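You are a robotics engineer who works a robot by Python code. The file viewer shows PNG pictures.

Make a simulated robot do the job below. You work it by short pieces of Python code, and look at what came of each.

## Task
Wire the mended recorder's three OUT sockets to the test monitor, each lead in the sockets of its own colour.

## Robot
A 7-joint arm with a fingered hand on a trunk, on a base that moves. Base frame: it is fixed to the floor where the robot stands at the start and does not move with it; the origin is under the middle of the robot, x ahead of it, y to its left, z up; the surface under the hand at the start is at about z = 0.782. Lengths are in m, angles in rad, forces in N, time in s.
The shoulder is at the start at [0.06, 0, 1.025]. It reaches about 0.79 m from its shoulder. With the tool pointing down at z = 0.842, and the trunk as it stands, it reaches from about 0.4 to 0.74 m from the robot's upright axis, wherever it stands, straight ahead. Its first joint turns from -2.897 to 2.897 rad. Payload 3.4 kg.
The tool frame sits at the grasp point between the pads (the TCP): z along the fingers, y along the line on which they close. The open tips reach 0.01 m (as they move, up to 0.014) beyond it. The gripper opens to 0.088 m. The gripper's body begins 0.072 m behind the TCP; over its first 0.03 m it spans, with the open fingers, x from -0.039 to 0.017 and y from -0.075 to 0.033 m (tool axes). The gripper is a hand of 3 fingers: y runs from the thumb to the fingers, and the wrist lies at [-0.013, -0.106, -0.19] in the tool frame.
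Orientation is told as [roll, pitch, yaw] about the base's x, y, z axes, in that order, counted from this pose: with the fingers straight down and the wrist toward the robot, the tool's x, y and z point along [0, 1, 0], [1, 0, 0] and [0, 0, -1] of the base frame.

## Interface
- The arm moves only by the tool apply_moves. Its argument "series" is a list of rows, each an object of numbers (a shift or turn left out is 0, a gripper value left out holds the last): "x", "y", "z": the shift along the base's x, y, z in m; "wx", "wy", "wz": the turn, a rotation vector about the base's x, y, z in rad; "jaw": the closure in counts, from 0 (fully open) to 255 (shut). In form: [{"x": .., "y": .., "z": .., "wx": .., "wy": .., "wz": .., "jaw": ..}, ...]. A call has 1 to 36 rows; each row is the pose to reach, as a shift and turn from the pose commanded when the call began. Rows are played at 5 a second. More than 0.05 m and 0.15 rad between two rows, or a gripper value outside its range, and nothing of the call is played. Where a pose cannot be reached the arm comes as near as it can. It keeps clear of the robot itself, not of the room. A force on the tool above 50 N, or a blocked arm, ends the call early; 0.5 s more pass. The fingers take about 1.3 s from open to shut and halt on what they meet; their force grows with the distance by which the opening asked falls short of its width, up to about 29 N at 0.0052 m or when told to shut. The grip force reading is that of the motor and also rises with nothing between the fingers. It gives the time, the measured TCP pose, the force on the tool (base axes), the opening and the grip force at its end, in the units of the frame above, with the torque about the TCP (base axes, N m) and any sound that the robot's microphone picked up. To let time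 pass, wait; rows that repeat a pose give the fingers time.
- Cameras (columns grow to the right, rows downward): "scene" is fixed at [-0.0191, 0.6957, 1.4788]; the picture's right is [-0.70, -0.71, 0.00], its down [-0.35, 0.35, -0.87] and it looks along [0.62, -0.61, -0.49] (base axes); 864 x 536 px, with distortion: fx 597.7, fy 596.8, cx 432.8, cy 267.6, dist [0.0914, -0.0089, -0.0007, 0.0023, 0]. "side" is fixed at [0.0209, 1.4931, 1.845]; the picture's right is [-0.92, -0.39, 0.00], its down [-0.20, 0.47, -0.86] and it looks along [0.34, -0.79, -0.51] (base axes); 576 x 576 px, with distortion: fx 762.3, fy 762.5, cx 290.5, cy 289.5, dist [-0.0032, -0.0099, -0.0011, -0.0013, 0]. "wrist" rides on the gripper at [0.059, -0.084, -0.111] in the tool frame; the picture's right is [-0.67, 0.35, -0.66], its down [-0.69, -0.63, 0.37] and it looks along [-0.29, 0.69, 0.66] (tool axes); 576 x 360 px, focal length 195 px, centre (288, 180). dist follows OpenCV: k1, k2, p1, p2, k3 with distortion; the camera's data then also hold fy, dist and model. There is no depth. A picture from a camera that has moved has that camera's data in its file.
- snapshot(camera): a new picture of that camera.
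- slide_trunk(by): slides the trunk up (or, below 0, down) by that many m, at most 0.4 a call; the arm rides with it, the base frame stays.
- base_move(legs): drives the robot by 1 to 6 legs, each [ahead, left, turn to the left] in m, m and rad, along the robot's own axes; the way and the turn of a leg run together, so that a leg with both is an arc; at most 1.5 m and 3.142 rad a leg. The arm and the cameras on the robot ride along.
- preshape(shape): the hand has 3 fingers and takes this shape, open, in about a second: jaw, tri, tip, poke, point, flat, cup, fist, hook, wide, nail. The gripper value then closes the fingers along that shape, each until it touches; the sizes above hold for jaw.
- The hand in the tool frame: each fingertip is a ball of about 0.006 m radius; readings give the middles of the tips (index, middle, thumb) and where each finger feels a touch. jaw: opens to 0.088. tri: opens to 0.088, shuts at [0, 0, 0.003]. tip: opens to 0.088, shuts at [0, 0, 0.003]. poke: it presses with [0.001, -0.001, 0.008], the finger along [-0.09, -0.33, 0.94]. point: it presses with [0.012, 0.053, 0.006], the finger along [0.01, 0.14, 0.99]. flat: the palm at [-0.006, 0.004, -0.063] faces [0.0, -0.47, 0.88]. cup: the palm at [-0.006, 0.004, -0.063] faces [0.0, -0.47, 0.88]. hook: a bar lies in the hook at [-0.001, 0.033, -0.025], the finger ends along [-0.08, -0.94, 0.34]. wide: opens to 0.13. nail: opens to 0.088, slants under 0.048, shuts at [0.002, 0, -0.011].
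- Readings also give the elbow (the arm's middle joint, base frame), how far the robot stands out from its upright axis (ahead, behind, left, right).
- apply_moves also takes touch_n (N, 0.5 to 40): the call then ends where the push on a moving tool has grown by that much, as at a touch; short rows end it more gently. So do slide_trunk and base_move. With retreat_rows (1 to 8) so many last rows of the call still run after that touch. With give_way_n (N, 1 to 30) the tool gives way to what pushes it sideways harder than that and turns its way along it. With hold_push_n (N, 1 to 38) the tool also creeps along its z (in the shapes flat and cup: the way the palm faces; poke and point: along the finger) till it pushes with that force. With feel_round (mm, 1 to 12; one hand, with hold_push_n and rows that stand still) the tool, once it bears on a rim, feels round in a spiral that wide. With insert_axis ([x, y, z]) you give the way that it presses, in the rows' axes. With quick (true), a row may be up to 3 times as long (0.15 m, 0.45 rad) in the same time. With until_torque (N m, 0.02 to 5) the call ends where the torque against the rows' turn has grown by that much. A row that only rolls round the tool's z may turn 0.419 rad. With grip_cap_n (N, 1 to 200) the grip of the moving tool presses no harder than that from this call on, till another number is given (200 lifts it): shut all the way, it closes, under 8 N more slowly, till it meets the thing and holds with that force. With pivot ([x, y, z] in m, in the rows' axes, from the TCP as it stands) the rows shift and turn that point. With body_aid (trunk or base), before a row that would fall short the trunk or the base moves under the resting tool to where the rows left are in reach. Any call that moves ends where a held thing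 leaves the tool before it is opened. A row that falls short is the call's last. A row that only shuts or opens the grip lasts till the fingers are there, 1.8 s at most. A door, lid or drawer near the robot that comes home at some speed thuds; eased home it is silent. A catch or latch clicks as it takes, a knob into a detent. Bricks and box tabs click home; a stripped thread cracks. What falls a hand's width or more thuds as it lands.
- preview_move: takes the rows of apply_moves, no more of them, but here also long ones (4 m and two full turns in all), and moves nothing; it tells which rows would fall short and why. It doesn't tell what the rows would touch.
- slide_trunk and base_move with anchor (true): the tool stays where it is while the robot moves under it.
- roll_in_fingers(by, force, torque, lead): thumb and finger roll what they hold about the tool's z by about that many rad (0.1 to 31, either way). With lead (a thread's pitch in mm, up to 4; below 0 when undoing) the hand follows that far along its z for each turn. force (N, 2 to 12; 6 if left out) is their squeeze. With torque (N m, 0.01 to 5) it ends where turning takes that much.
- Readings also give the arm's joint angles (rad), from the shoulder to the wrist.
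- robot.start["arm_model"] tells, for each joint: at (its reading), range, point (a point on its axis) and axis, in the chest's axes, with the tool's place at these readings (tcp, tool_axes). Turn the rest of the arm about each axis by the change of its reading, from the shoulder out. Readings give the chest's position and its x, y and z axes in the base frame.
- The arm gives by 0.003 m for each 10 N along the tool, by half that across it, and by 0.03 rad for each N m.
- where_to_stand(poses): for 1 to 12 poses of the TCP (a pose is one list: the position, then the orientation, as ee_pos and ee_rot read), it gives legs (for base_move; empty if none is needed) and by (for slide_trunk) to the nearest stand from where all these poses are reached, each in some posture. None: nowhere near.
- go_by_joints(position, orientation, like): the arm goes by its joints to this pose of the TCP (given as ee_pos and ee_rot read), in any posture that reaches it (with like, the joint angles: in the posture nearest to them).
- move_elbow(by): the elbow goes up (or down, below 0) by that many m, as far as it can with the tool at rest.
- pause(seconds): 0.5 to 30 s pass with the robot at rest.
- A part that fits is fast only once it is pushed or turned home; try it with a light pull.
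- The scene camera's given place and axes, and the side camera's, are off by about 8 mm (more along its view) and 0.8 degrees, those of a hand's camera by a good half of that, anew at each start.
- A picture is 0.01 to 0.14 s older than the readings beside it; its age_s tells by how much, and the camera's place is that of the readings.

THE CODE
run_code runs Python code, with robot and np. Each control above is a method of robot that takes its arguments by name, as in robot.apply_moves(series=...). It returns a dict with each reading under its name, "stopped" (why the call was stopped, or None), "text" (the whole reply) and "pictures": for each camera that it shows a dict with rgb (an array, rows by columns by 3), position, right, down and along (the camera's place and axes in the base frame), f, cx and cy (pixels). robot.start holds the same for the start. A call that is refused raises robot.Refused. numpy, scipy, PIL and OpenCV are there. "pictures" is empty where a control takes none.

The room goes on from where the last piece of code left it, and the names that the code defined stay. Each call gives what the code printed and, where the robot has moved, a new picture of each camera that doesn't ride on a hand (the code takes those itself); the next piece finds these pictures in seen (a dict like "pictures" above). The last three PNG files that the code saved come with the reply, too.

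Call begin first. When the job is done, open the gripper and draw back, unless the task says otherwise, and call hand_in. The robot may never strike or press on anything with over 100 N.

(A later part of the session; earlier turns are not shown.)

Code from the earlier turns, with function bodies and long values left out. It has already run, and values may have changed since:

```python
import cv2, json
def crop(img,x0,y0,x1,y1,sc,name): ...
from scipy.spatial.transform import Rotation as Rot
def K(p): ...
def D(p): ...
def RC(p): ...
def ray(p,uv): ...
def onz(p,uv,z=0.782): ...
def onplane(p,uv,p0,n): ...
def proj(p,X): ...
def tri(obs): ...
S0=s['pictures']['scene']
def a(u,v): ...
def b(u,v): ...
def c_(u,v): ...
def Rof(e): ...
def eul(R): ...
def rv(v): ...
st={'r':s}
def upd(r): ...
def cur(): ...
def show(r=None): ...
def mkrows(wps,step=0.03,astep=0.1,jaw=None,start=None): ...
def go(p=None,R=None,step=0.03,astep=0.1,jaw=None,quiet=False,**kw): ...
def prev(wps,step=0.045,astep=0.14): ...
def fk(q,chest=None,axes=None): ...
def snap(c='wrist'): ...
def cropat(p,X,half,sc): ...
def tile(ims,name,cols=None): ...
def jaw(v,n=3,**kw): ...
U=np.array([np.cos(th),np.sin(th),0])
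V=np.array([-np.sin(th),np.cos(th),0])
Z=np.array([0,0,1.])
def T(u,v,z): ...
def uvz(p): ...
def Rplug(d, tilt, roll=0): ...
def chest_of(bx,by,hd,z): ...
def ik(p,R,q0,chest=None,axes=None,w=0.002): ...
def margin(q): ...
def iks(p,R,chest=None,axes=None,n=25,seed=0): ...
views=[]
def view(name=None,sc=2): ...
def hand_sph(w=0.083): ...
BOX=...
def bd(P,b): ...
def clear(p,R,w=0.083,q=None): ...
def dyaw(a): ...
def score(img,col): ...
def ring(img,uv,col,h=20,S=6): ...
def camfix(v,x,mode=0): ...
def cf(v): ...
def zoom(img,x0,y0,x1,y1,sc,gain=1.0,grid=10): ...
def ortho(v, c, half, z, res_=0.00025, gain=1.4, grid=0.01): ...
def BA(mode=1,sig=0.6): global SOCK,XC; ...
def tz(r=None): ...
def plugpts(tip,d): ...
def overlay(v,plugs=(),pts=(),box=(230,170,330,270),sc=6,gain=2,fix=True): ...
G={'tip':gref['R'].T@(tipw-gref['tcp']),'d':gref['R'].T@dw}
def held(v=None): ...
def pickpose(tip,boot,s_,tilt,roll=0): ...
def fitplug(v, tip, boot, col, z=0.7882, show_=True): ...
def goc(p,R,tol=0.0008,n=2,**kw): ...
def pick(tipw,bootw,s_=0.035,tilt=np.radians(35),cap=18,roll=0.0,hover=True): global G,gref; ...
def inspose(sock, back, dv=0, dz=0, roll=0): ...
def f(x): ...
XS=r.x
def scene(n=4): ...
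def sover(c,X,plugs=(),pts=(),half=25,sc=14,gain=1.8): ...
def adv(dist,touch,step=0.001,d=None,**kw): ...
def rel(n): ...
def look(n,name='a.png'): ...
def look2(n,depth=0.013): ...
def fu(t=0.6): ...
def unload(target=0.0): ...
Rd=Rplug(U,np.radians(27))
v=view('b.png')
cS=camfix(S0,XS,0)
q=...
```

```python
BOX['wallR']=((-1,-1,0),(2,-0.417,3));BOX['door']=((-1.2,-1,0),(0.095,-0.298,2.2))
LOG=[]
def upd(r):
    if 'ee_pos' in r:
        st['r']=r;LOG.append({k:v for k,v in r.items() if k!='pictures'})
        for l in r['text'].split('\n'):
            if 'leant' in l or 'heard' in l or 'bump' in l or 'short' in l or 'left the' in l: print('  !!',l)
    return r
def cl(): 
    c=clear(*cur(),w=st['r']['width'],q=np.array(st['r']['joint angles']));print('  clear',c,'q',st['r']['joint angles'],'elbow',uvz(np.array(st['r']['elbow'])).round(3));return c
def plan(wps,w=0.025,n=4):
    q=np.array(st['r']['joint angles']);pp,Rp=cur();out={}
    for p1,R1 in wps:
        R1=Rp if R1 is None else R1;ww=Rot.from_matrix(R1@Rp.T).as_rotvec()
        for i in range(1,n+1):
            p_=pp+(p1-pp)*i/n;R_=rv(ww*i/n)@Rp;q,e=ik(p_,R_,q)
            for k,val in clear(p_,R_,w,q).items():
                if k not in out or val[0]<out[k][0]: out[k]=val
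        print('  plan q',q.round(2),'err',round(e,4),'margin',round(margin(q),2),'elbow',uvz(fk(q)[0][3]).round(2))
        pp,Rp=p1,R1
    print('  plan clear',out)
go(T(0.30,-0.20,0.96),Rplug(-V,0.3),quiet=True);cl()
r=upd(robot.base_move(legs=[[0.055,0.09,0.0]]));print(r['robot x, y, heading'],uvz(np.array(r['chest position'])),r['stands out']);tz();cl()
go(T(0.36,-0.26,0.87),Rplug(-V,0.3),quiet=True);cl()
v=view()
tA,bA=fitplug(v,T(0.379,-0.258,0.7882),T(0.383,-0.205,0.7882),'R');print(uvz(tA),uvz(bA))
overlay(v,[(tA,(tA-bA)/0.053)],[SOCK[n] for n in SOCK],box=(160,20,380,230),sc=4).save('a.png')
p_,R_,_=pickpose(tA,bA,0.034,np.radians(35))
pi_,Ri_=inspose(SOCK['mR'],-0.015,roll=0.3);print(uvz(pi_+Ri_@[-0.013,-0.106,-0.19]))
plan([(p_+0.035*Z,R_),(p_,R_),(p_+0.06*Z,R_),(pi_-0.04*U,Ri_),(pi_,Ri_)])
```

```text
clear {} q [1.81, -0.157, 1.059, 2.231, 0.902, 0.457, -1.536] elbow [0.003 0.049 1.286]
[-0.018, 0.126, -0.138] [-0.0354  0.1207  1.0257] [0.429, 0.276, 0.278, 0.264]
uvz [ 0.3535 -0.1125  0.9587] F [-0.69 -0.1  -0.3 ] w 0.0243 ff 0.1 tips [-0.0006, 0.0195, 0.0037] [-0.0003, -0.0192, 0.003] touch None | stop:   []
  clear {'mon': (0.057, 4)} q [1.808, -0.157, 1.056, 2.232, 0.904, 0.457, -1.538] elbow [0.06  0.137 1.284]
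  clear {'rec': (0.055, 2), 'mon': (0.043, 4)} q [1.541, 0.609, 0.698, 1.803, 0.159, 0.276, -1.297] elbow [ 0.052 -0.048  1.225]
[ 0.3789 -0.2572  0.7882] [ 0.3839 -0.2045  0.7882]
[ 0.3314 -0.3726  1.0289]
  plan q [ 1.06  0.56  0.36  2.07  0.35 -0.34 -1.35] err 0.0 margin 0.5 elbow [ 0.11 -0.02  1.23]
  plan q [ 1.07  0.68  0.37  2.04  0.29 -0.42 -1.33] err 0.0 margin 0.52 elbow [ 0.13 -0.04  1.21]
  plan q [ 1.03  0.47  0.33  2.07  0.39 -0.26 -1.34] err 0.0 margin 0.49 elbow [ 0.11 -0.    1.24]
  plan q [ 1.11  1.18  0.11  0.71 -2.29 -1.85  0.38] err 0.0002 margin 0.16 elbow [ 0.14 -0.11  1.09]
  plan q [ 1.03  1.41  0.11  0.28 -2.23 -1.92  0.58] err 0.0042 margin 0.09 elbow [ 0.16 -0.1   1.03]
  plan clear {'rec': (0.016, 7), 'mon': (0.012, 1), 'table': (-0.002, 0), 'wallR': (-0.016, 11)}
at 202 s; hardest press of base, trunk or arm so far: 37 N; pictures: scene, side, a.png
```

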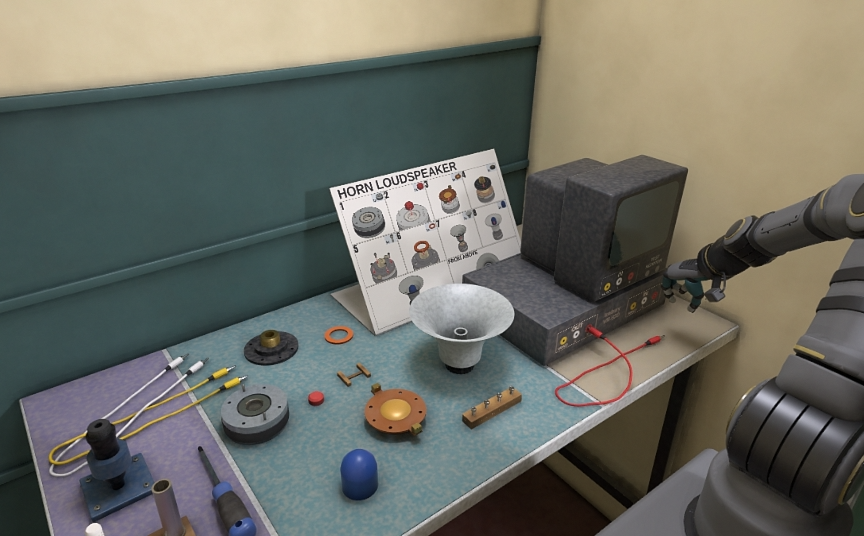

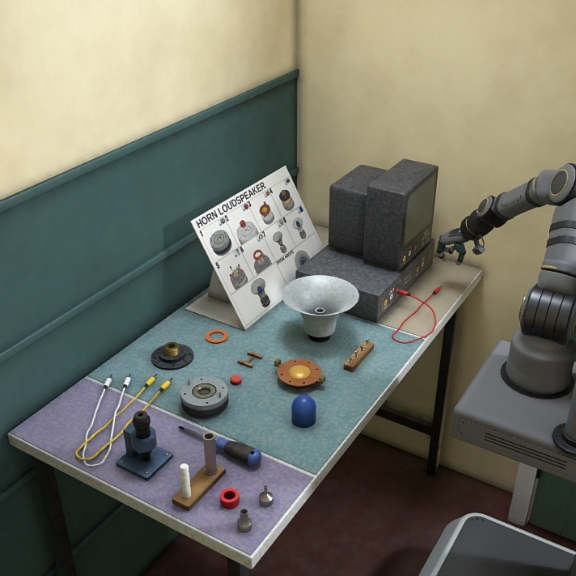

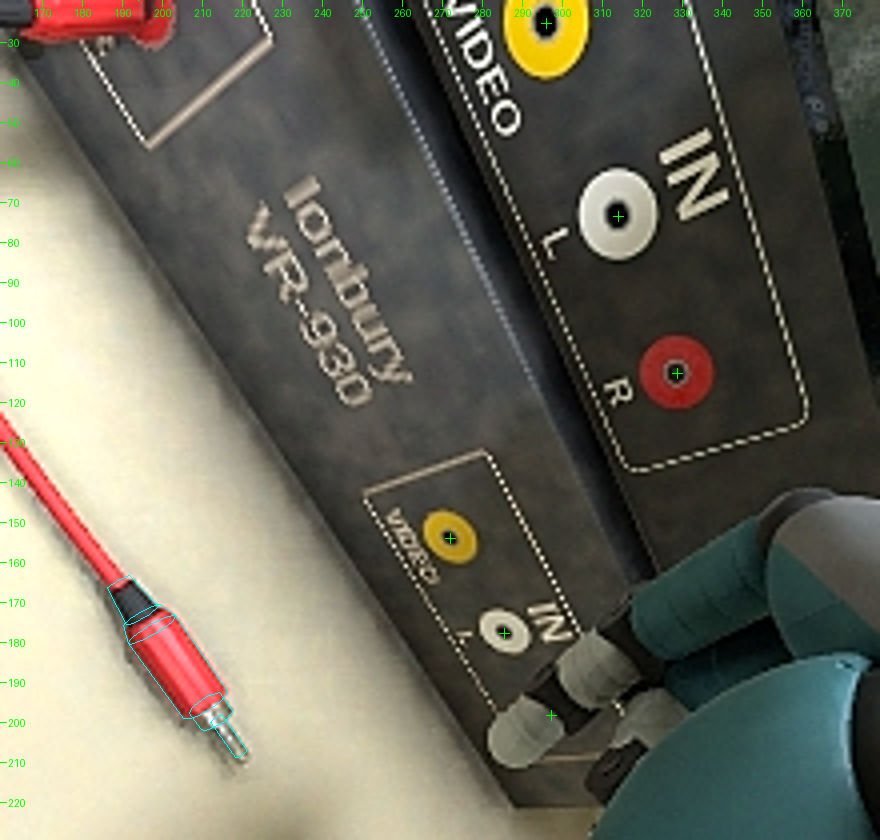

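```python
pi_,Ri_=inspose(SOCK['mR'],-0.015,roll=-0.4);print(uvz(pi_+Ri_@[-0.013,-0.106,-0.19]))
plan([(p_+0.035*Z,R_),(p_,R_),(p_+0.06*Z,R_),(pi_-0.04*U,Ri_),(pi_,Ri_)])
dA=(tA-bA)/0.053
ims=pick(tA+0.0007*dA,bA,s_=0.034);cl()
go(cur()[0]+[0,0,0.03],None,step=0.006,quiet=True);tz()
v=view();ims.append(overlay(v,[held(v)]))
tile(ims,'a.png',2)
```

```text
[ 0.3314 -0.2556  1.0956]
  plan q [ 1.06  0.56  0.36  2.07  0.35 -0.34 -1.35] err 0.0 margin 0.5 elbow [ 0.11 -0.02  1.23]
  plan q [ 1.07  0.68  0.37  2.04  0.29 -0.42 -1.33] err 0.0 margin 0.52 elbow [ 0.13 -0.04  1.21]
  plan q [ 1.03  0.47  0.33  2.07  0.39 -0.26 -1.34] err 0.0 margin 0.49 elbow [ 0.11 -0.    1.24]
  plan q [ 1.76  1.13  1.36  1.5  -0.59  1.1  -2.41] err 0.0 margin 0.59 elbow [ 0.01 -0.12  1.13]
  plan q [ 1.63  1.32  1.52  1.35 -0.85  1.21 -2.27] err 0.0 margin 0.73 elbow [ 0.04 -0.13  1.09]
  plan clear {'rec': (0.016, 7), 'mon': (0.012, 1), 'table': (-0.002, 0), 'door': (0.046, 20)}
uvz [ 0.3799 -0.2234  0.8236] F [0.1  0.72 0.4 ] w 0.0243 ff 0.1 tips [-0.0006, 0.0195, 0.0037] [-0.0003, -0.0192, 0.003] touch None | stop:   []
uvz [ 0.3827 -0.2252  0.7976] F [0.3  0.04 0.  ] w 0.0243 ff 0.1 tips [-0.0006, 0.0195, 0.0037] [-0.0003, -0.0192, 0.003] touch None | stop:   []
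uvz [ 0.3825 -0.2276  0.7923] F [ 0.04 -0.3   1.6 ] w 0.0251 ff 0.0 tips [-0.0006, 0.0195, 0.0037] [0.0013, -0.0192, 0.0025] touch [[0.003, 0.02, 0.0102], None, [0.0032, -0.0224, 0.0104]] | stop: stopped in row 9: the force on the tool changed by as much a  []
uvz [ 0.384  -0.2271  0.7926] F [ 1.13 -0.04  2.13] w 0.0054 ff 9.9 tips [0.0005, 0.0089, 0.0039] [0.0005, -0.0104, 0.0024] touch [[0.0004, 0.0073, 0.0061], None, [-0.0004, -0.0059, 0.003]] | stop:   []
uvz [ 0.3839 -0.227   0.7927] F [1.28 0.   2.6 ] w 0.0037 ff 18.5 tips [0.001, 0.0077, 0.0041] [0.0003, -0.0085, 0.0013] touch [[0.0007, 0.0061, 0.0049], None, [0.0, -0.0051, 0.0023]] | stop:   []
{'tip': array([-0.0231, -0.0023,  0.0216]), 'd': array([-0.8191, -0.0046,  0.5737])}
  clear {'table': (0.002, 1), 'rec': (0.014, 7), 'mon': (0.02, 7)} q [1.016, 0.654, 0.298, 2.033, 0.23, -0.398, -1.236] elbow [ 0.132 -0.031  1.208]
uvz [ 0.3845 -0.2258  0.822 ] F [ 0.66 -0.41 -1.4 ] w 0.0031 ff 7.8 tips [0.001, 0.0077, 0.0041] [-0.0004, -0.0112, 0.003] touch [[0.0007, 0.005, 0.004], None, [0.0004, -0.0059, 0.0024]] | stop:   []
at 212 s; hardest press of base, trunk or arm so far: 37 N; pictures: scene, side, a.png
```

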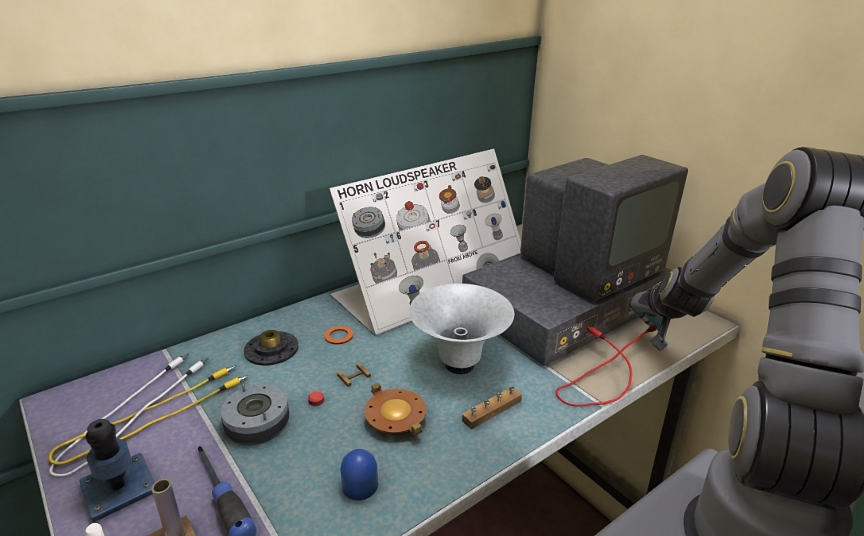

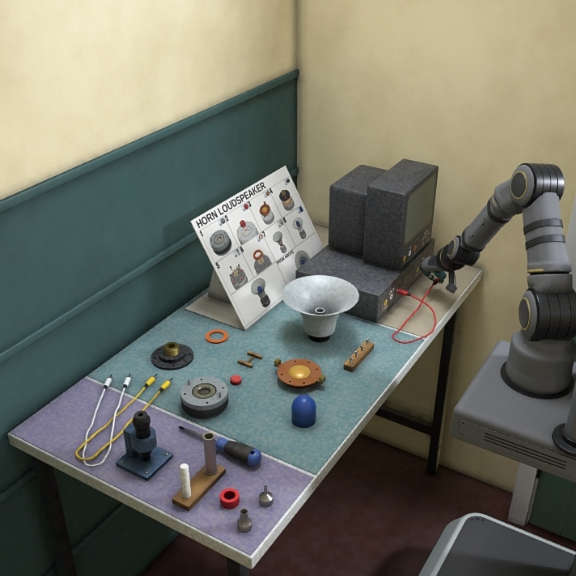

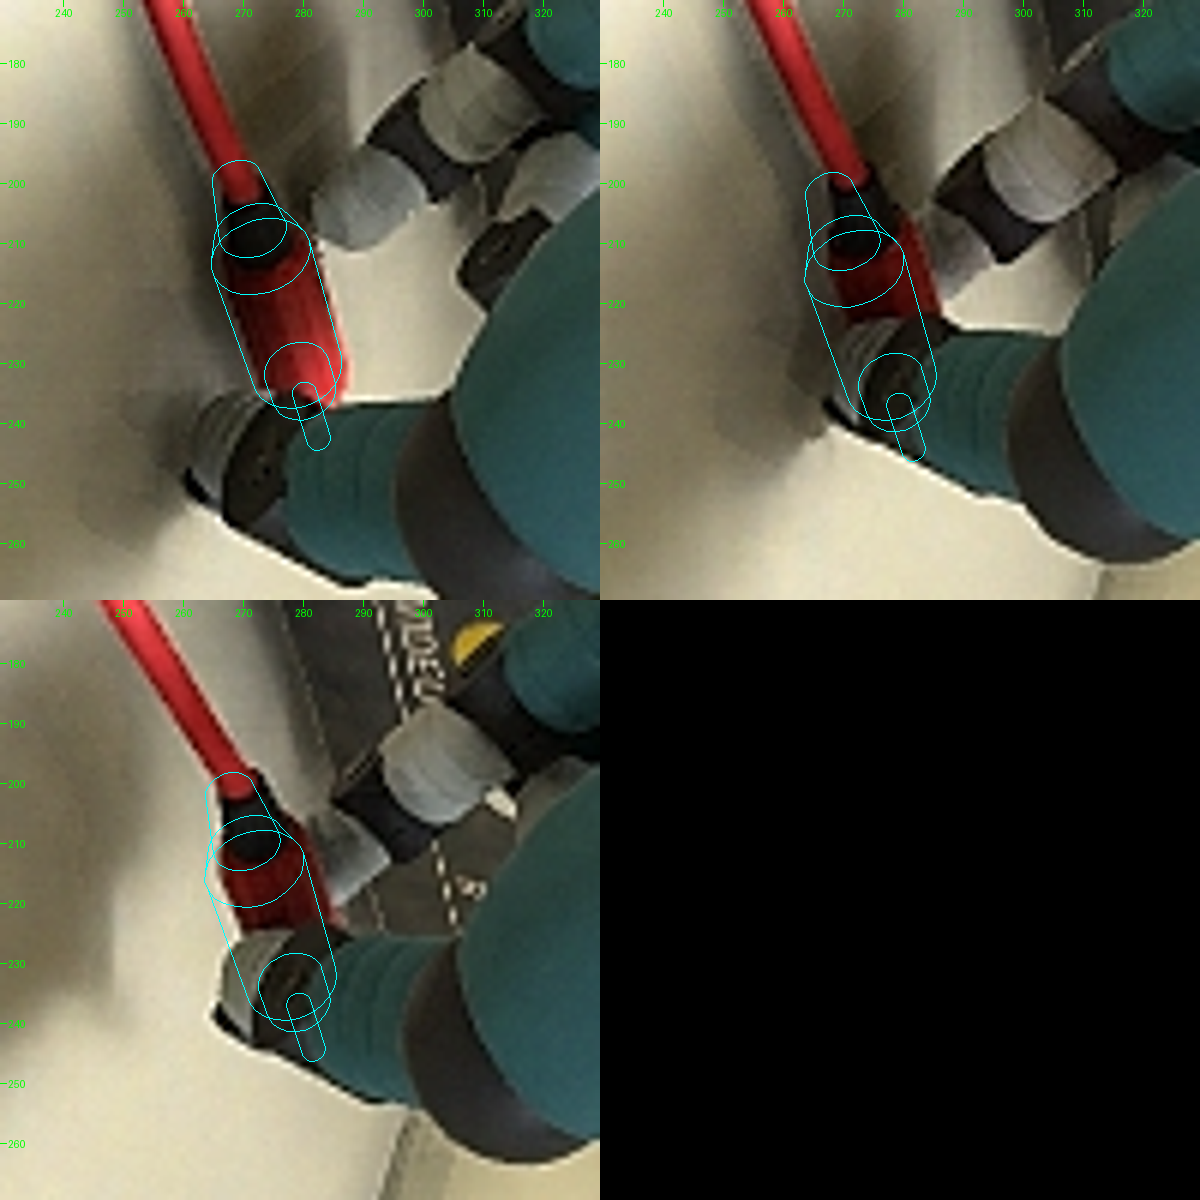

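```python
from scipy.optimize import minimize
def toolcam(v):
    c=cf(v);d=dict(c);Rt=v['R'].T
    d.update(position=Rt@(c['position']-v['tcp']),right=Rt@c['right'],down=Rt@c['down'],along=Rt@c['along']);return d
def colmask(big,col):
    s_=big.sum(-1)/3
    if col=='R': return np.clip(((big[...,0]-(big[...,1]+big[...,2])/2)/(s_+10)-0.3)/0.4,0,1)
    if col=='Y': return np.clip((((big[...,0]+big[...,1])/2-big[...,2])/(s_+10)-0.45)/0.3,0,1)
def touches(n=3):
    t=[]
    for i in range(n):
        r=upd(robot.pause(seconds=0.5));t.append([r['touch'][0],r['touch'][2]])
    return np.mean(t,0)
def gvec(x):
    # x: offset along, y, normal offset, pitch, yaw  (point near the pinch)
    d=np.array([-np.cos(x[3])*np.cos(x[4]),np.sin(x[4]),np.sin(x[3])*np.cos(x[4])]);nrm=np.array([np.sin(x[3]),0,np.cos(x[3])])
    c=np.array([0,x[1],0])+nrm*x[2];return c+d*x[0],d
def fithand(v,col,tch,tilt=np.radians(35),row=221,mask=None,s0=0.034):
    global G
    c=toolcam(v);S=4;x0,y0=250,185
    big=cv2.resize(v['rgb'][y0:y0+50,x0:x0+50],None,fx=S,fy=S,interpolation=cv2.INTER_CUBIC).astype(float)
    m=colmask(big,col) if mask is None else mask(big)
    dark=np.clip((32-big.max(-1))/14,0,1)*(1-m)
    ok=((np.arange(50*S)+.5)/S-.5+y0<row)[:,None]
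    mid=tch.mean(0)
    def cost(x):
        t,d=gvec(x*[1e-3,1e-3,1e-3,0.03,0.03]);rings=[(proj(c,k)-[x0,y0]+.5)*S-.5 for k in plugpts(t,d)]
        im=np.zeros(m.shape,np.uint8);cv2.fillConvexPoly(im,cv2.convexHull((np.concatenate(rings[5:8])*16).astype(np.int32)),255,cv2.LINE_AA,4)
        bt=np.zeros(m.shape,np.uint8);cv2.fillConvexPoly(bt,cv2.convexHull((np.concatenate(rings[8:10])*16).astype(np.int32)),255,cv2.LINE_AA,4)
        ce=np.zeros(m.shape,np.uint8);cv2.fillConvexPoly(ce,cv2.convexHull((rings[9]*16).astype(np.int32)),255,cv2.LINE_AA,4)
        im=im/255.;bt=bt/255.;ce=ce/255.
        data=((im*(1-bt)*(1-2*m)+bt*(1-ce)*(2*m-1)*0.5+bt*(1-ce)*(1-2*dark)*0.3)*ok).sum()/S**2
        nrm=np.array([np.sin(x[3]*0.03),0,np.cos(x[3]*0.03)])
        pri=((x[1]-mid[1]*1e3)/0.6)**2+((x[2]-mid@nrm*1e3)/1.0)**2+((x[3]*0.03-tilt)/0.035)**2+(x[4]*0.03/0.05)**2+((x[0]-s0*1e3)/4)**2
        return data/2+pri/2
    best=None
    for s1 in (s0*1e3-3,s0*1e3+1):
        x=np.array([s1,mid[1]*1e3,3,tilt/0.03,0])
        r=minimize(cost,x,method='Nelder-Mead',options=dict(initial_simplex=np.r_[[x],x+np.eye(5)*1.5],xatol=0.02,fatol=0.02))
        if best is None or r.fun<best.fun: best=r
    x=best.x*[1e-3,1e-3,1e-3,0.03,0.03];t,d=gvec(x);G={'tip':t,'d':d}
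    print('  fit s,y,n mm',(x[:3]*1e3).round(1),'pitch,yaw deg',np.degrees(x[3:]).round(1),'tip',t,'touch',tch.round(4).tolist())
tch=touches();v=view();fithand(v,'R',tch);ims=[overlay(v,[held(v)])]
pi_,Ri_=inspose(SOCK['mR'],0.02,roll=-0.4)
go(T(0.375,-0.215,0.88),Rplug(dyaw(-0.9),np.radians(35),-0.15),step=0.015,astep=0.06,quiet=True);tz();cl()
go(pi_-0.01*U,Ri_,step=0.015,astep=0.06,quiet=True);tz();cl()
tch=touches();v=view('b.png');fithand(v,'R',tch);ims.append(overlay(v,[held(v)],[SOCK['mR'],SOCK['mW']]))
c=scene();ims.append(sover(c,held()[0],[held()],[SOCK['mR']],sc=12));ims.append(sover(c,held()[0],sc=12))
tile(ims,'a.png',2)
```

```text
fit s,y,n mm [31.2  0.1  4.2] pitch,yaw deg [35.2 -0.4] tip [-0.0231 -0.0001  0.0214] touch [[0.0009, 0.0052, 0.0039], [0.0005, -0.0056, 0.0028]]
uvz [ 0.3726 -0.2161  0.8793] F [ 0.78  0.21 -0.4 ] w 0.0033 ff 8.3 tips [0.001, 0.0077, 0.0041] [0.0016, -0.0102, 0.0014] touch [[0.0014, 0.0048, 0.0038], None, [0.0014, -0.0063, 0.0023]] | stop:   []
  clear {'mon': (0.051, 6)} q [1.913, 0.845, 1.206, 1.936, -0.508, 0.358, -1.55] elbow [-0.013 -0.081  1.186]
uvz [ 0.3931 -0.22    0.906 ] F [-0.72  0.1  -0.9 ] w 0.0033 ff 8.0 tips [0.001, 0.0077, 0.0041] [0.0016, -0.0102, 0.0014] touch [[0.0003, 0.0054, 0.0038], None, [0.0007, -0.0055, 0.0032]] | stop:   []
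  clear {'rec': (0.056, 0), 'mon': (0.049, 1), 'door': (0.053, 20)} q [1.759, 1.15, 1.382, 1.491, -0.62, 1.114, -2.391] elbow [ 0.014 -0.12   1.124]
  fit s,y,n mm [28.   0.2  4. ] pitch,yaw deg [32.9 -0.2] tip [-0.0213  0.0001  0.0186] touch [[0.0007, 0.0051, 0.0039], [-0.0004, -0.0055, 0.0027]]
at 224 s; hardest press of base, trunk or arm so far: 37 N; pictures: scene, side, b.png, a.png
```

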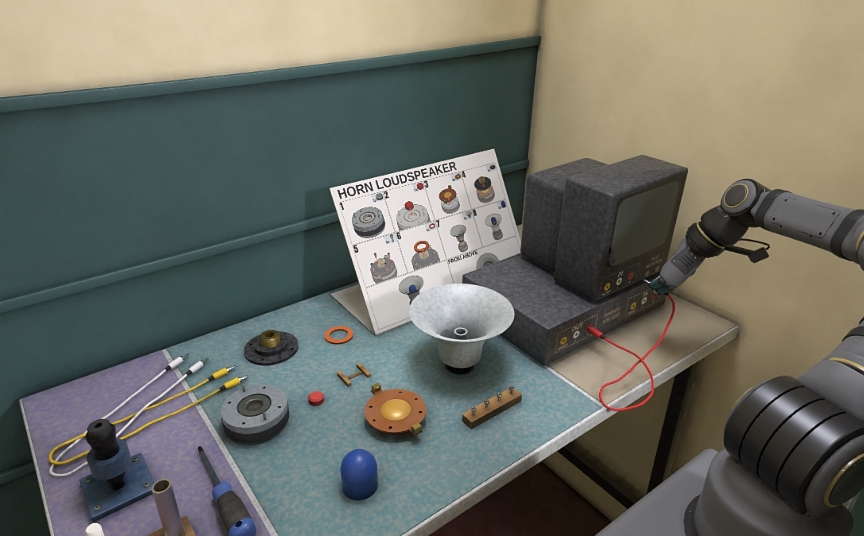

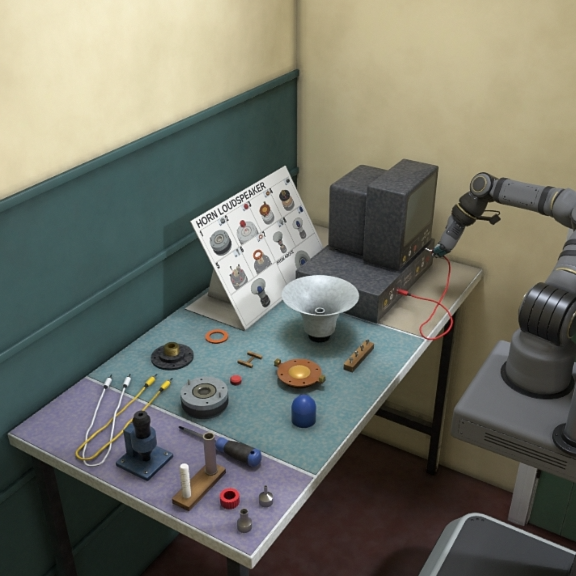

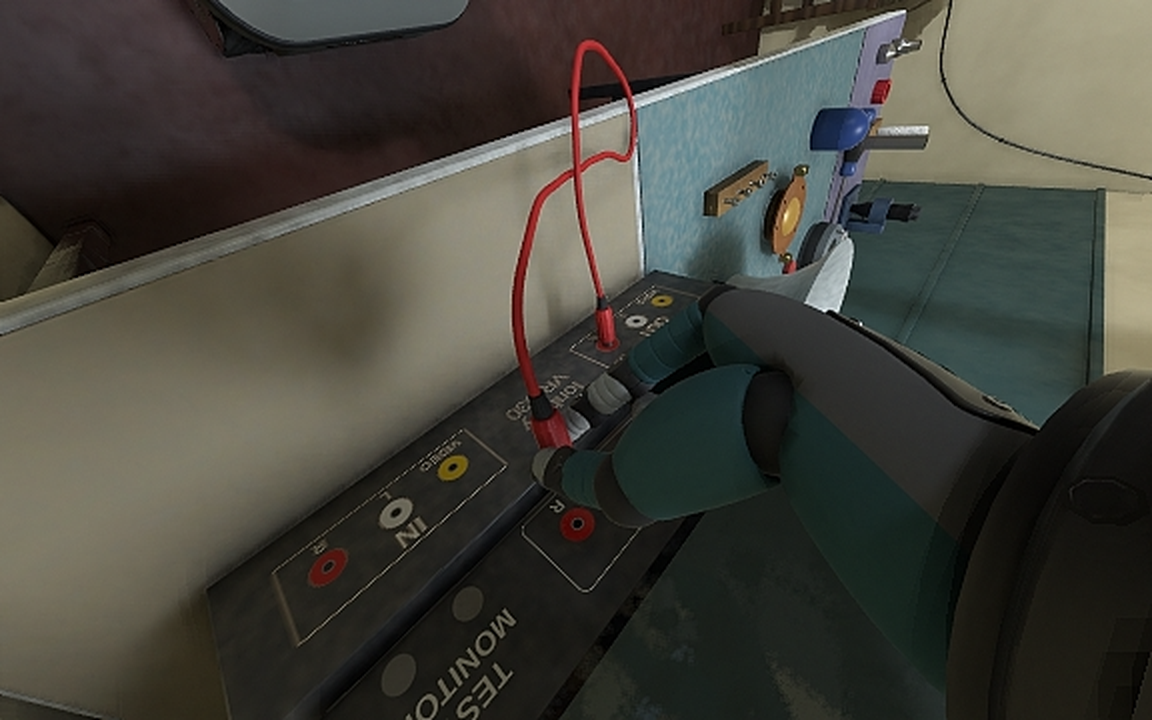

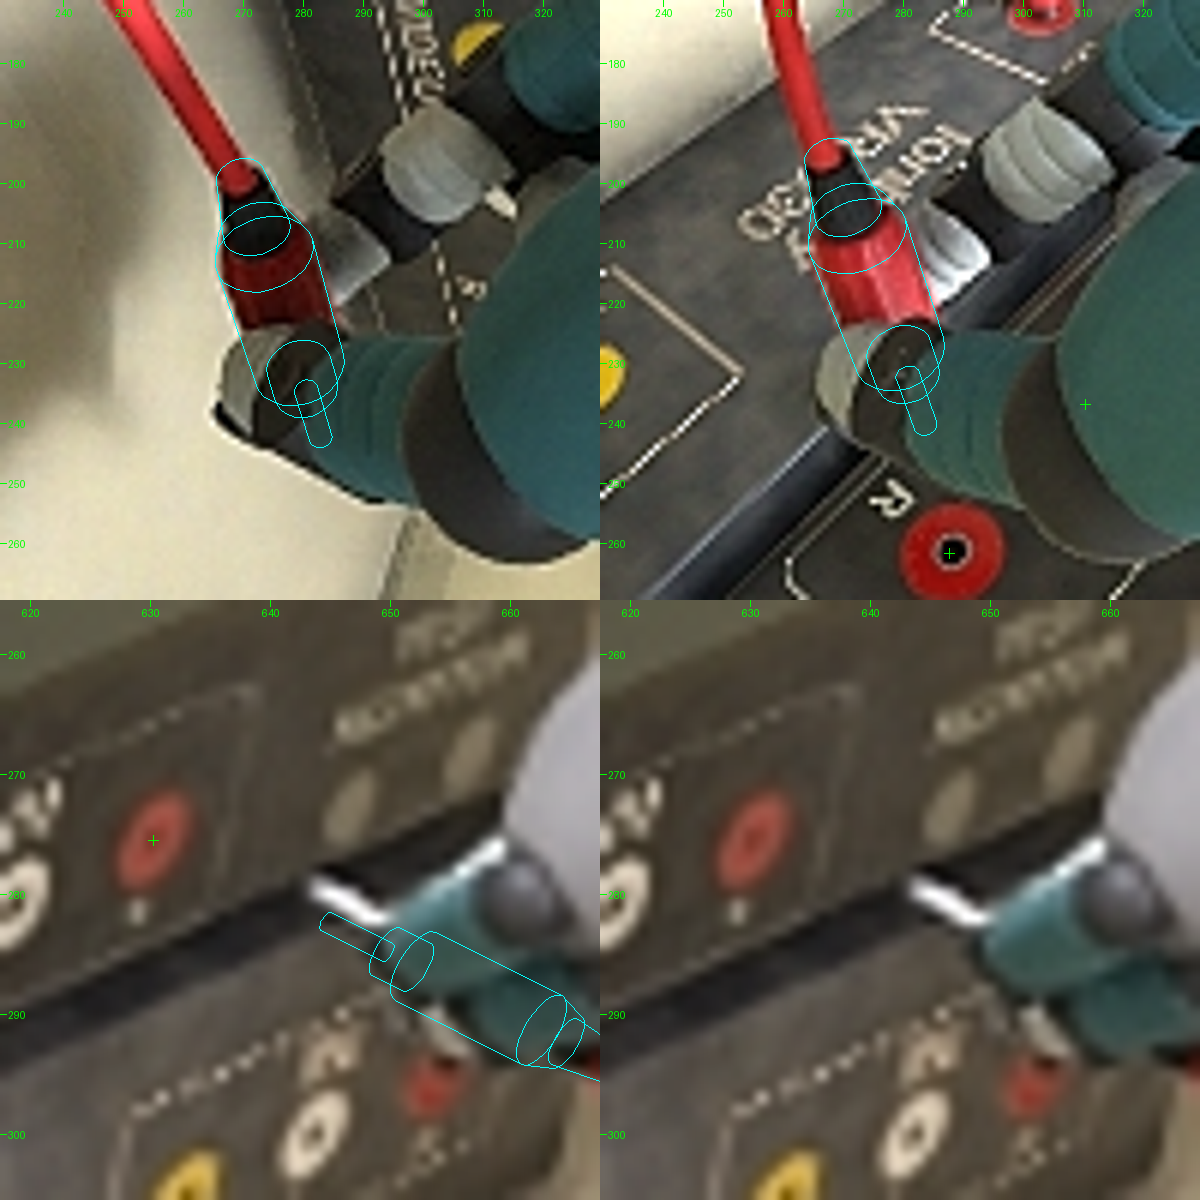

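```python
def fithand(v,col,tch,tilt=np.radians(35),row=221,mask=None,s0=0.034,ss=4,sp=0.15,sc=None,pin=None,wdata=0.5):
    # pin: [(s from the tip, pixel in the scene picture), ...]
    global G
    c=toolcam(v);S=4;x0,y0=250,185
    big=cv2.resize(v['rgb'][y0:y0+50,x0:x0+50],None,fx=S,fy=S,interpolation=cv2.INTER_CUBIC).astype(float)
    m=colmask(big,col) if mask is None else mask(big)
    dark=np.clip((32-big.max(-1))/14,0,1)*(1-m)
    ok=((np.arange(50*S)+.5)/S-.5+y0<row)[:,None]
    mid=tch.mean(0)
    def cost(x):
        t,d=gvec(x*[1e-3,1e-3,1e-3,0.03,0.03]);rings=[(proj(c,k)-[x0,y0]+.5)*S-.5 for k in plugpts(t,d)]
        def fill(p): 
            im=np.zeros(m.shape,np.uint8);cv2.fillConvexPoly(im,cv2.convexHull((p*16).astype(np.int32)),255,cv2.LINE_AA,4);return im/255.
        im=fill(np.concatenate(rings[5:8]));bt=fill(np.concatenate(rings[8:10]));ce=fill(rings[9])
        data=((im*(1-bt)*(1-2*m)+bt*(1-ce)*(2*m-1)*0.5+bt*(1-ce)*(1-2*dark)*0.3)*ok).sum()/S**2
        nrm=np.array([np.sin(x[3]*0.03),0,np.cos(x[3]*0.03)])
        pri=((x[1]-mid[1]*1e3)/0.6)**2+((x[2]-mid@nrm*1e3)/1.0)**2+((x[3]*0.03-tilt)/sp)**2+(x[4]*0.03/0.07)**2+((x[0]-s0*1e3)/ss)**2
        if pin is not None:
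            tw=v['tcp']+v['R']@t;dw=v['R']@d
            for s_,px in pin:
                a_,b_=proj(sc,[tw-s_*dw,tw-(s_+0.005)*dw]);e=(b_-a_)/np.linalg.norm(b_-a_);r_=np.array(px)-a_
                pri+=((r_@e)/0.8)**2+((r_[0]*e[1]-r_[1]*e[0])/0.35)**2
        return data*wdata+pri/2
    best=None
    for s1,p1 in ((s0*1e3-2,tilt),(s0*1e3+1,tilt),(s0*1e3,tilt-0.17)):
        x=np.array([s1,mid[1]*1e3,3,p1/0.03,0])
        r=minimize(cost,x,method='Nelder-Mead',options=dict(initial_simplex=np.r_[[x],x+np.eye(5)*1.5],xatol=0.02,fatol=0.02))
        if best is None or r.fun<best.fun: best=r
    x=best.x*[1e-3,1e-3,1e-3,0.03,0.03];t,d=gvec(x);G={'tip':t,'d':d}
    print('  fit s,y,n mm',(x[:3]*1e3).round(1),'pitch,yaw deg',np.degrees(x[3:]).round(1),'tip',t,'touch',tch.round(4).tolist())
fithand(v,'R',tch,s0=0.0312,ss=1);ims=[overlay(v,[held(v)],box=(250,185,300,250),sc=9),sover(c,held()[0],[held()],[SOCK['mR']],sc=12)]
fithand(v,'R',tch,s0=0.0312,ss=1,sc=c,pin=[(0.0005,(643.6,279.5)),(0.012,(648.6,282.1))]);ims+=[overlay(v,[held(v)],box=(250,185,300,250),sc=9),sover(c,held()[0],[held()],[SOCK['mR']],sc=12)]
tile(ims,'a.png',2)
```

```text
fit s,y,n mm [29.9  0.6  4.2] pitch,yaw deg [28.7 -4.4] tip [-0.0241 -0.0017  0.018 ] touch [[0.0007, 0.0051, 0.0039], [-0.0004, -0.0055, 0.0027]]
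  fit s,y,n mm [30.1  0.3  3.9] pitch,yaw deg [26.9 -6.2] tip [-0.0249 -0.003   0.017 ] touch [[0.0007, 0.0051, 0.0039], [-0.0004, -0.0055, 0.0027]]
at 224 s; hardest press of base, trunk or arm so far: 37 N; pictures: a.png
```

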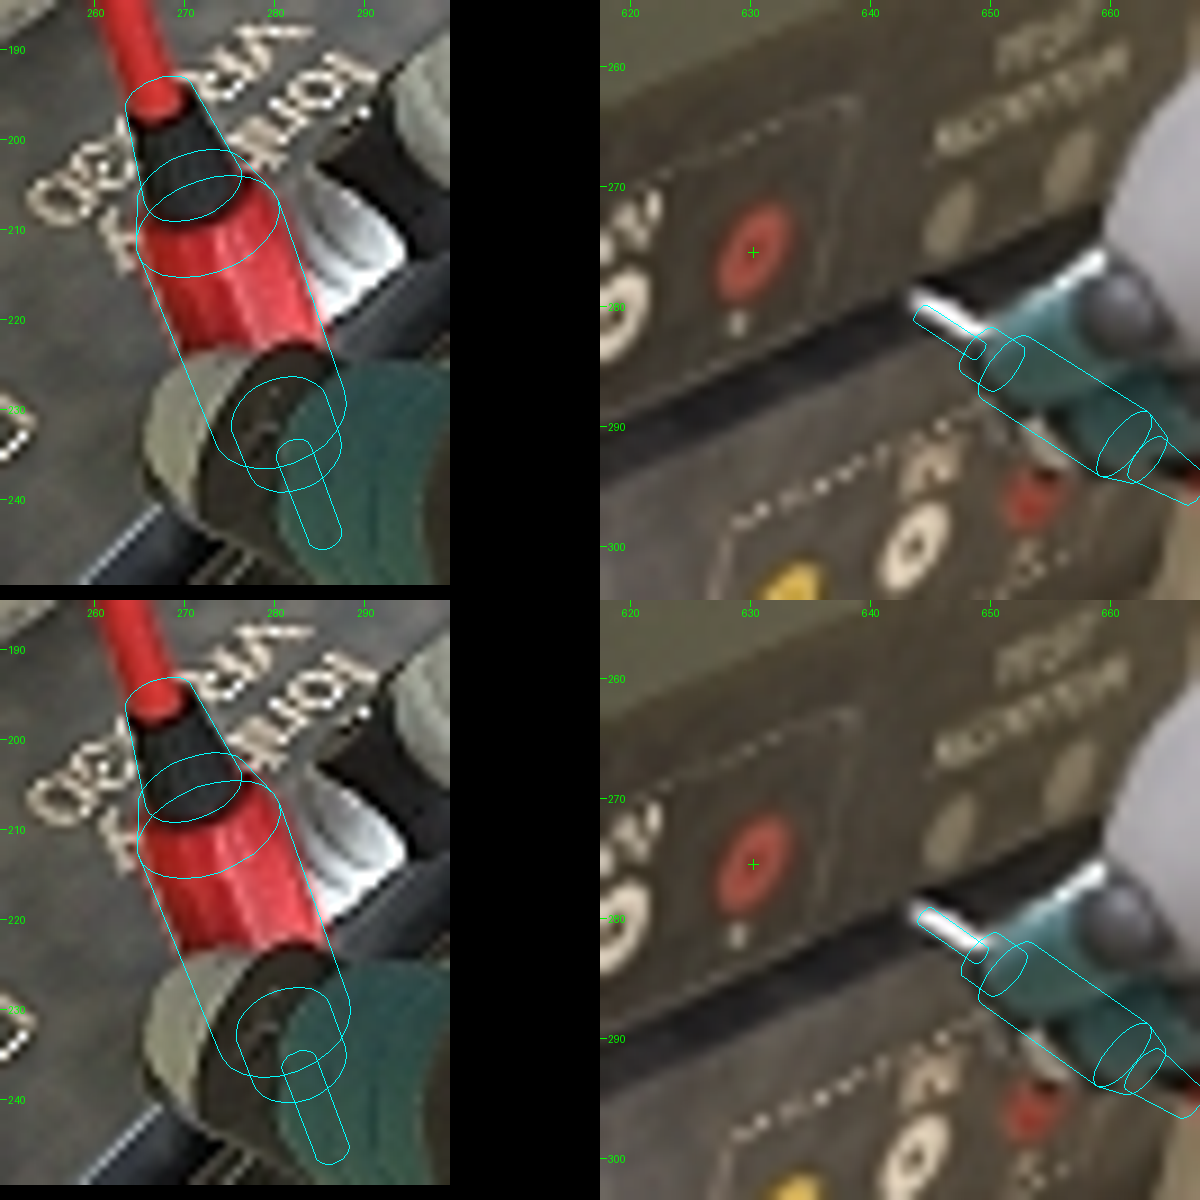

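```python
pi_,Ri_=inspose(SOCK['mR'],0.012,roll=-0.35);print(clear(pi_+0.027*U,Ri_,0.012))
goc(pi_,Ri_,step=0.008,astep=0.04);tz();cl()
tch=touches();v=view();c=scene()
fithand(v,'R',tch,tilt=np.radians(27),s0=0.0305,ss=1);rel('mR')
tile([overlay(v,[held(v)],[SOCK['mR']],box=(250,185,305,265),sc=8),sover(c,held()[0],[held()],[SOCK['mR']],half=20,sc=15),sover(c,held()[0],half=20,sc=15)],'a.png')
```

```text
{'rec': (0.029, 0), 'mon': (0.004, 1)}
uvz [ 0.4114 -0.2213  0.907 ] F [ 0.34 -0.25 -0.4 ] w 0.0033 ff 7.8 tips [0.0002, 0.0091, 0.0041] [0.0002, -0.0107, 0.0016] touch [[0.001, 0.0047, 0.0046], None, [-0.0001, -0.0057, 0.0035]] | stop:   []
  clear {'rec': (0.044, 0), 'mon': (0.03, 1)} q [1.51, 1.157, 1.295, 1.196, -0.62, 1.356, -2.367] elbow [ 0.072 -0.118  1.124]
  fit s,y,n mm [30.1 -0.2  4.3] pitch,yaw deg [15.5 -3.6] tip [-0.0278 -0.0021  0.0122] touch [[0.0008, 0.0051, 0.0044], [-0.0001, -0.0059, 0.0029]]
   tip rel mR [-10.7   3.5   6.6]
at 232 s; hardest press of base, trunk or arm so far: 37 N; pictures: scene, side, a.png
```

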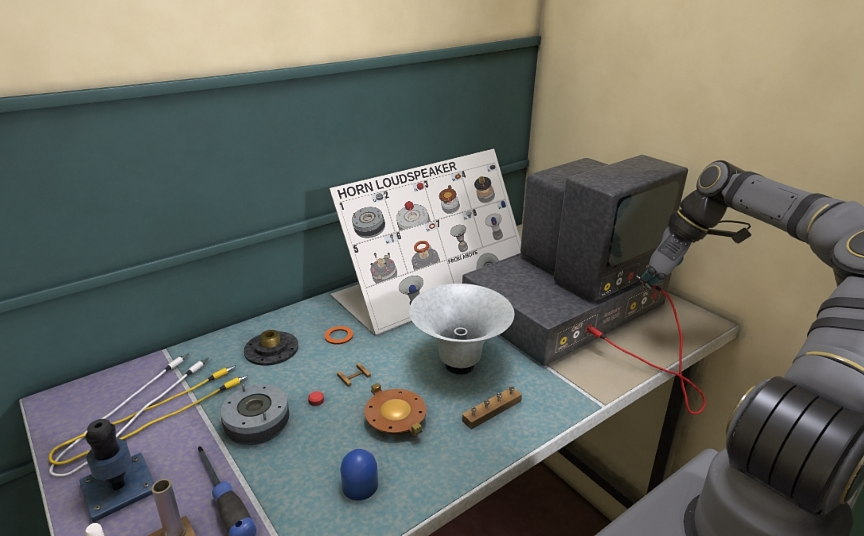

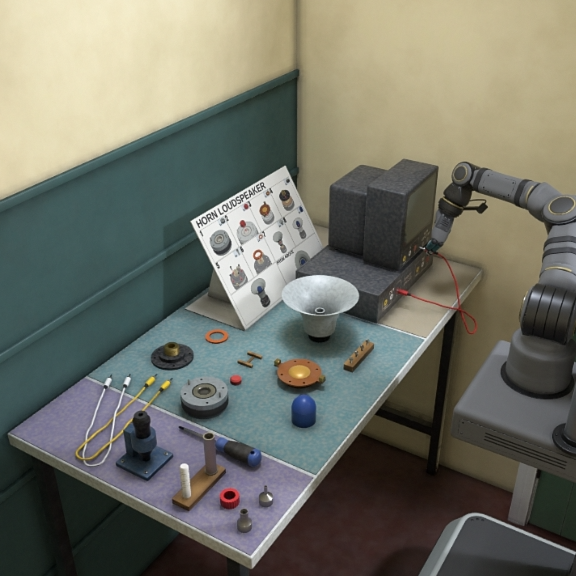

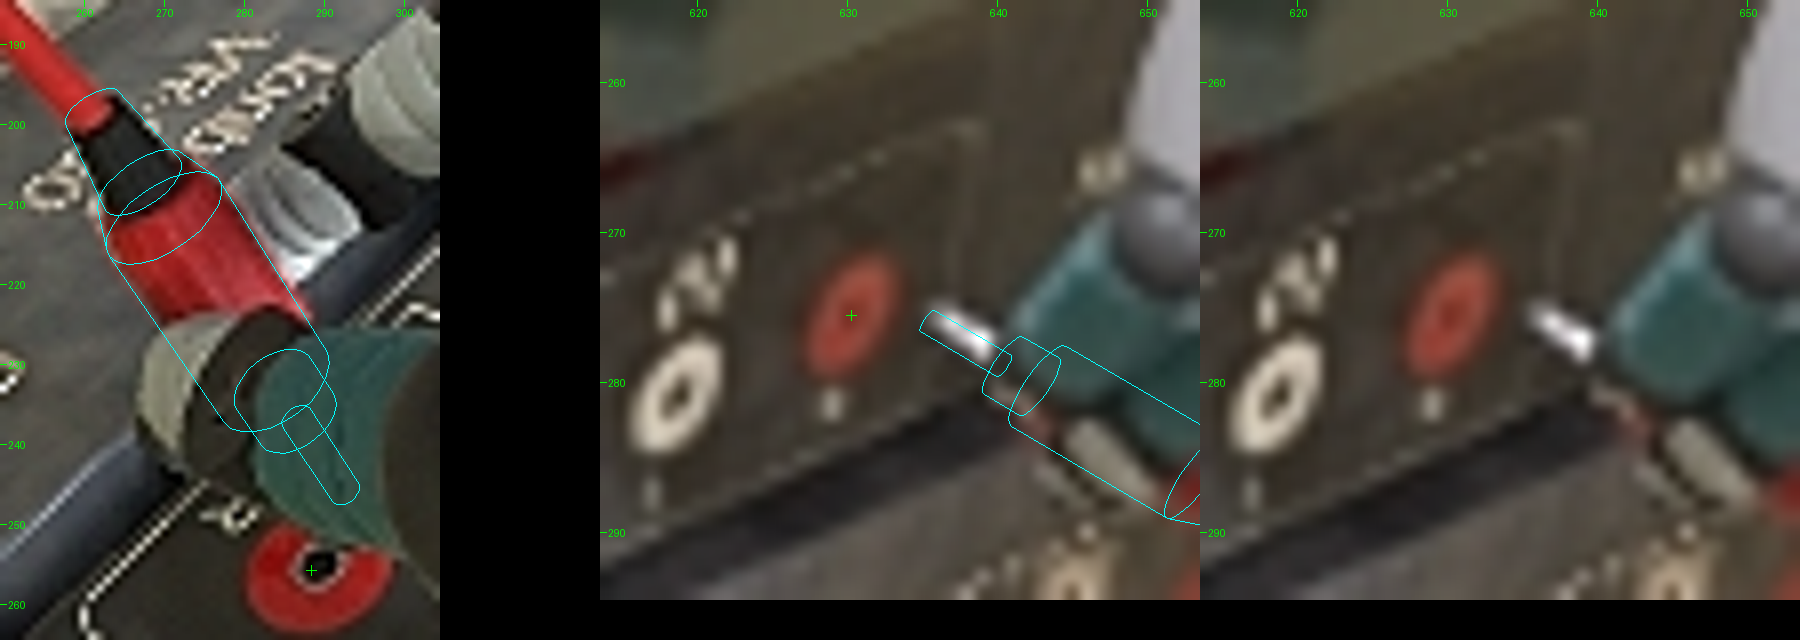

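```python
def sockfix(v,n,px):
    X=onplane(cf(v),px,SOCK[n],U);print('  socket seen off by',(uvz(X-SOCK[n])*1000).round(1));return X
tch=touches(1)*0.3+tch*0.7;v=view();fithand(v,'R',tch,tilt=np.radians(16),s0=0.0305,ss=1);rel('mR')
X=sockfix(v,'mR',(289.3,254.9));X=(X+SOCK['mR'])/2
t_,d_=held();print(uvz(d_))
goc(cur()[0]+(X-0.004*U-t_),None,step=0.004,tol=0.0006);tz()
v=view();c=scene(2);fithand(v,'R',tch,tilt=np.radians(16),s0=0.0305,ss=1);rel('mR')
tile([overlay(v,[held(v)],[SOCK['mR']],box=(250,185,305,265),sc=8),sover(c,held()[0],[held()],[SOCK['mR']],half=20,sc=15),sover(c,held()[0],half=20,sc=15)],'a.png')
```

```text
fit s,y,n mm [30.2 -0.2  4.3] pitch,yaw deg [14.7 -4.2] tip [-0.0281 -0.0025  0.0118] touch [[0.0007, 0.005, 0.0045], [-0.0, -0.0058, 0.0029]]
   tip rel mR [-10.6   3.4   7.2]
  socket seen off by [0.  1.  0.1]
[0.9761 0.1013 0.1922]
uvz [ 0.4173 -0.2231  0.9004] F [ 0.88  0.23 -0.5 ] w 0.0033 ff 7.8 tips [0.001, 0.0079, 0.0037] [0.0013, -0.01, 0.002] touch [[0.0006, 0.0044, 0.0041], None, [0.0007, -0.0056, 0.0027]] | stop:   []
  fit s,y,n mm [29.9 -0.1  4.6] pitch,yaw deg [12.9 -8.2] tip [-0.0279 -0.0044  0.0111] touch [[0.0007, 0.005, 0.0045], [-0.0, -0.0058, 0.0029]]
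   tip rel mR [-4.9 -0.6  1.6]
at 234 s; hardest press of base, trunk or arm so far: 37 N; pictures: scene, side, a.png
```

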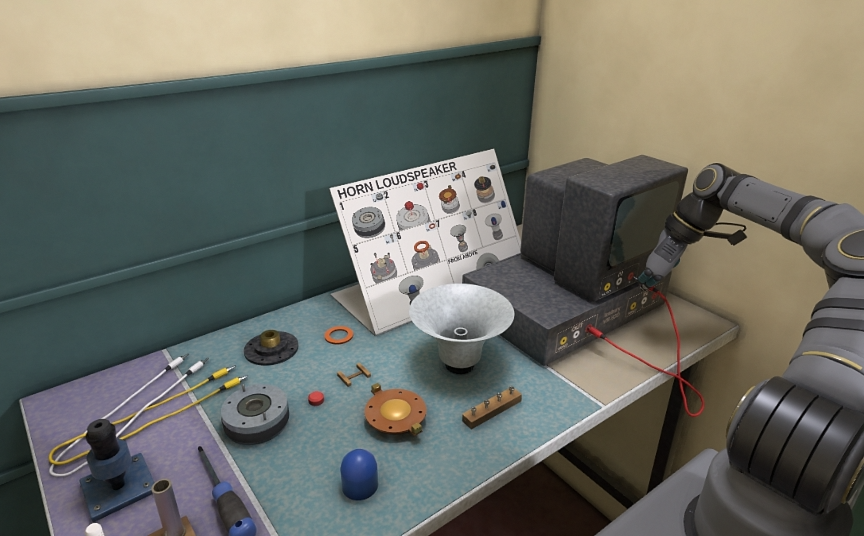

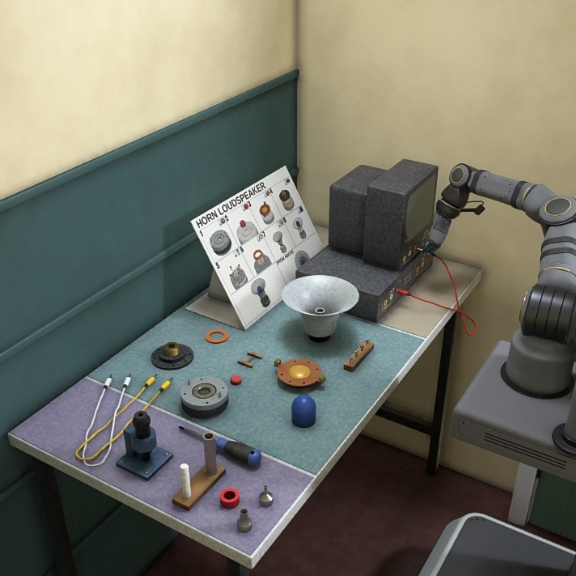

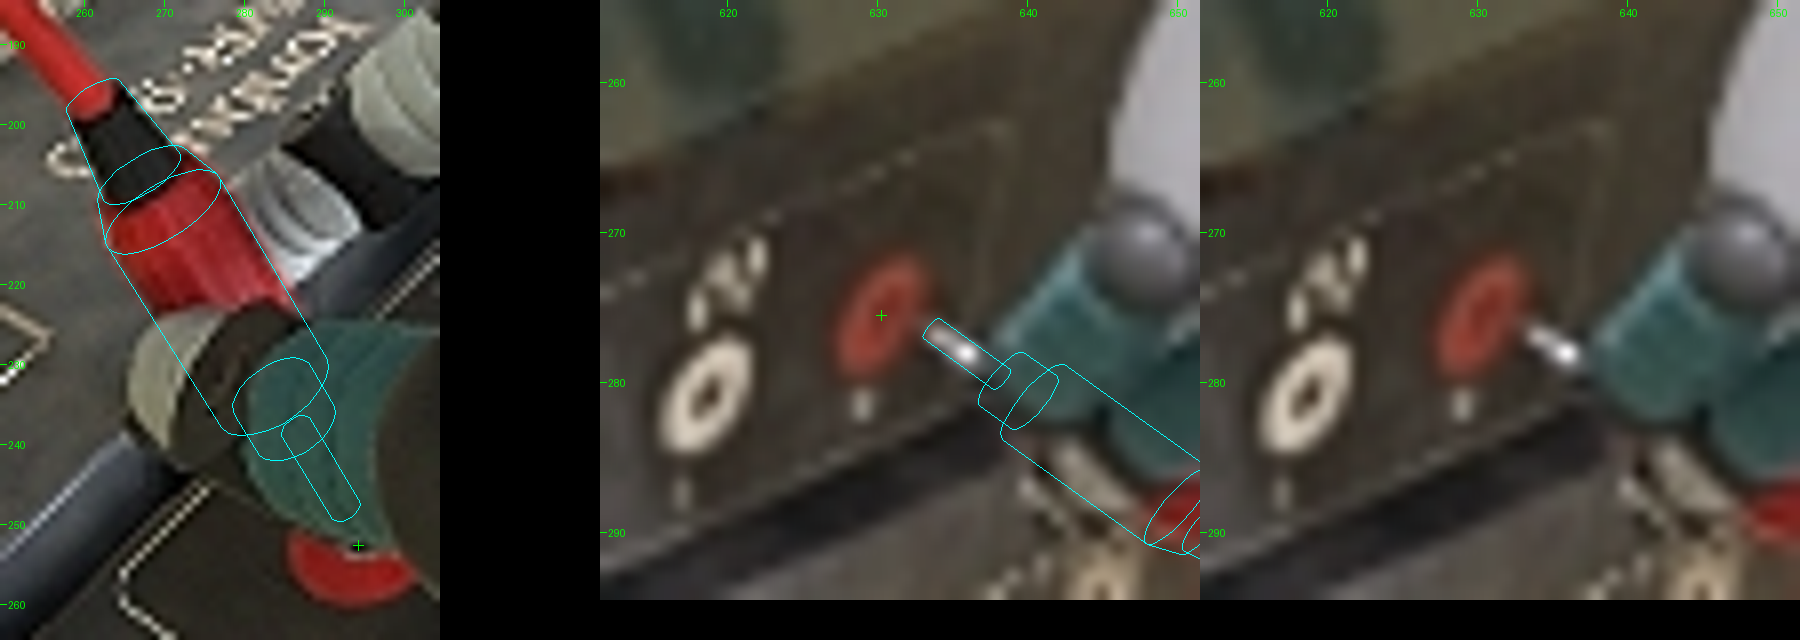

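```python
def rowsof(ds): return [dict(zip('xyz',map(float,T(*d)))) for d in ds]
r=upd(robot.apply_moves(series=rowsof([(0.0005,0.0008,-0.0016),(0.001,0.0008,-0.0016)]+[(0.001+0.001*i,0.0008,-0.0016) for i in range(1,10)]),touch_n=2.0));tz();rel('mR')
def meas(n,col,tilt,s0,name='a.png',**kw):
    global v,c
    v=view();c=scene(2);fithand(v,col,tch,tilt=tilt,s0=s0,ss=1,**kw);rel(n);print('   dir',uvz(held()[1]).round(3))
    tile([overlay(v,[held(v)],[SOCK[n]],box=(250,185,305,265),sc=8),sover(c,held()[0]-0.01*U,[held()],[SOCK[n]],half=20,sc=15),sover(c,held()[0]-0.01*U,half=20,sc=15)],name)
meas('mR','R',np.radians(14),0.030)
```

```text
uvz [ 0.425  -0.2216  0.898 ] F [-1.8  -0.86 -0.2 ] w 0.0038 ff 9.8 tips [0.001, 0.0079, 0.0037] [0.0013, -0.01, 0.002] touch [[0.0012, 0.0053, 0.0037], None, [0.0012, -0.0064, 0.0031]] | stop: stopped in row 11: the force on the tool changed by as much   []
   tip rel mR [ 2.8  0.9 -0.8]
  fit s,y,n mm [29.1 -0.2  4.5] pitch,yaw deg [13.8 -6.9] tip [-0.027  -0.0036  0.0112] touch [[0.0007, 0.005, 0.0045], [-0.0, -0.0058, 0.0029]]
   tip rel mR [ 2.   1.3 -1.6]
   dir [0.973 0.063 0.222]
at 238 s; hardest press of base, trunk or arm so far: 37 N; pictures: scene, side, a.png
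```

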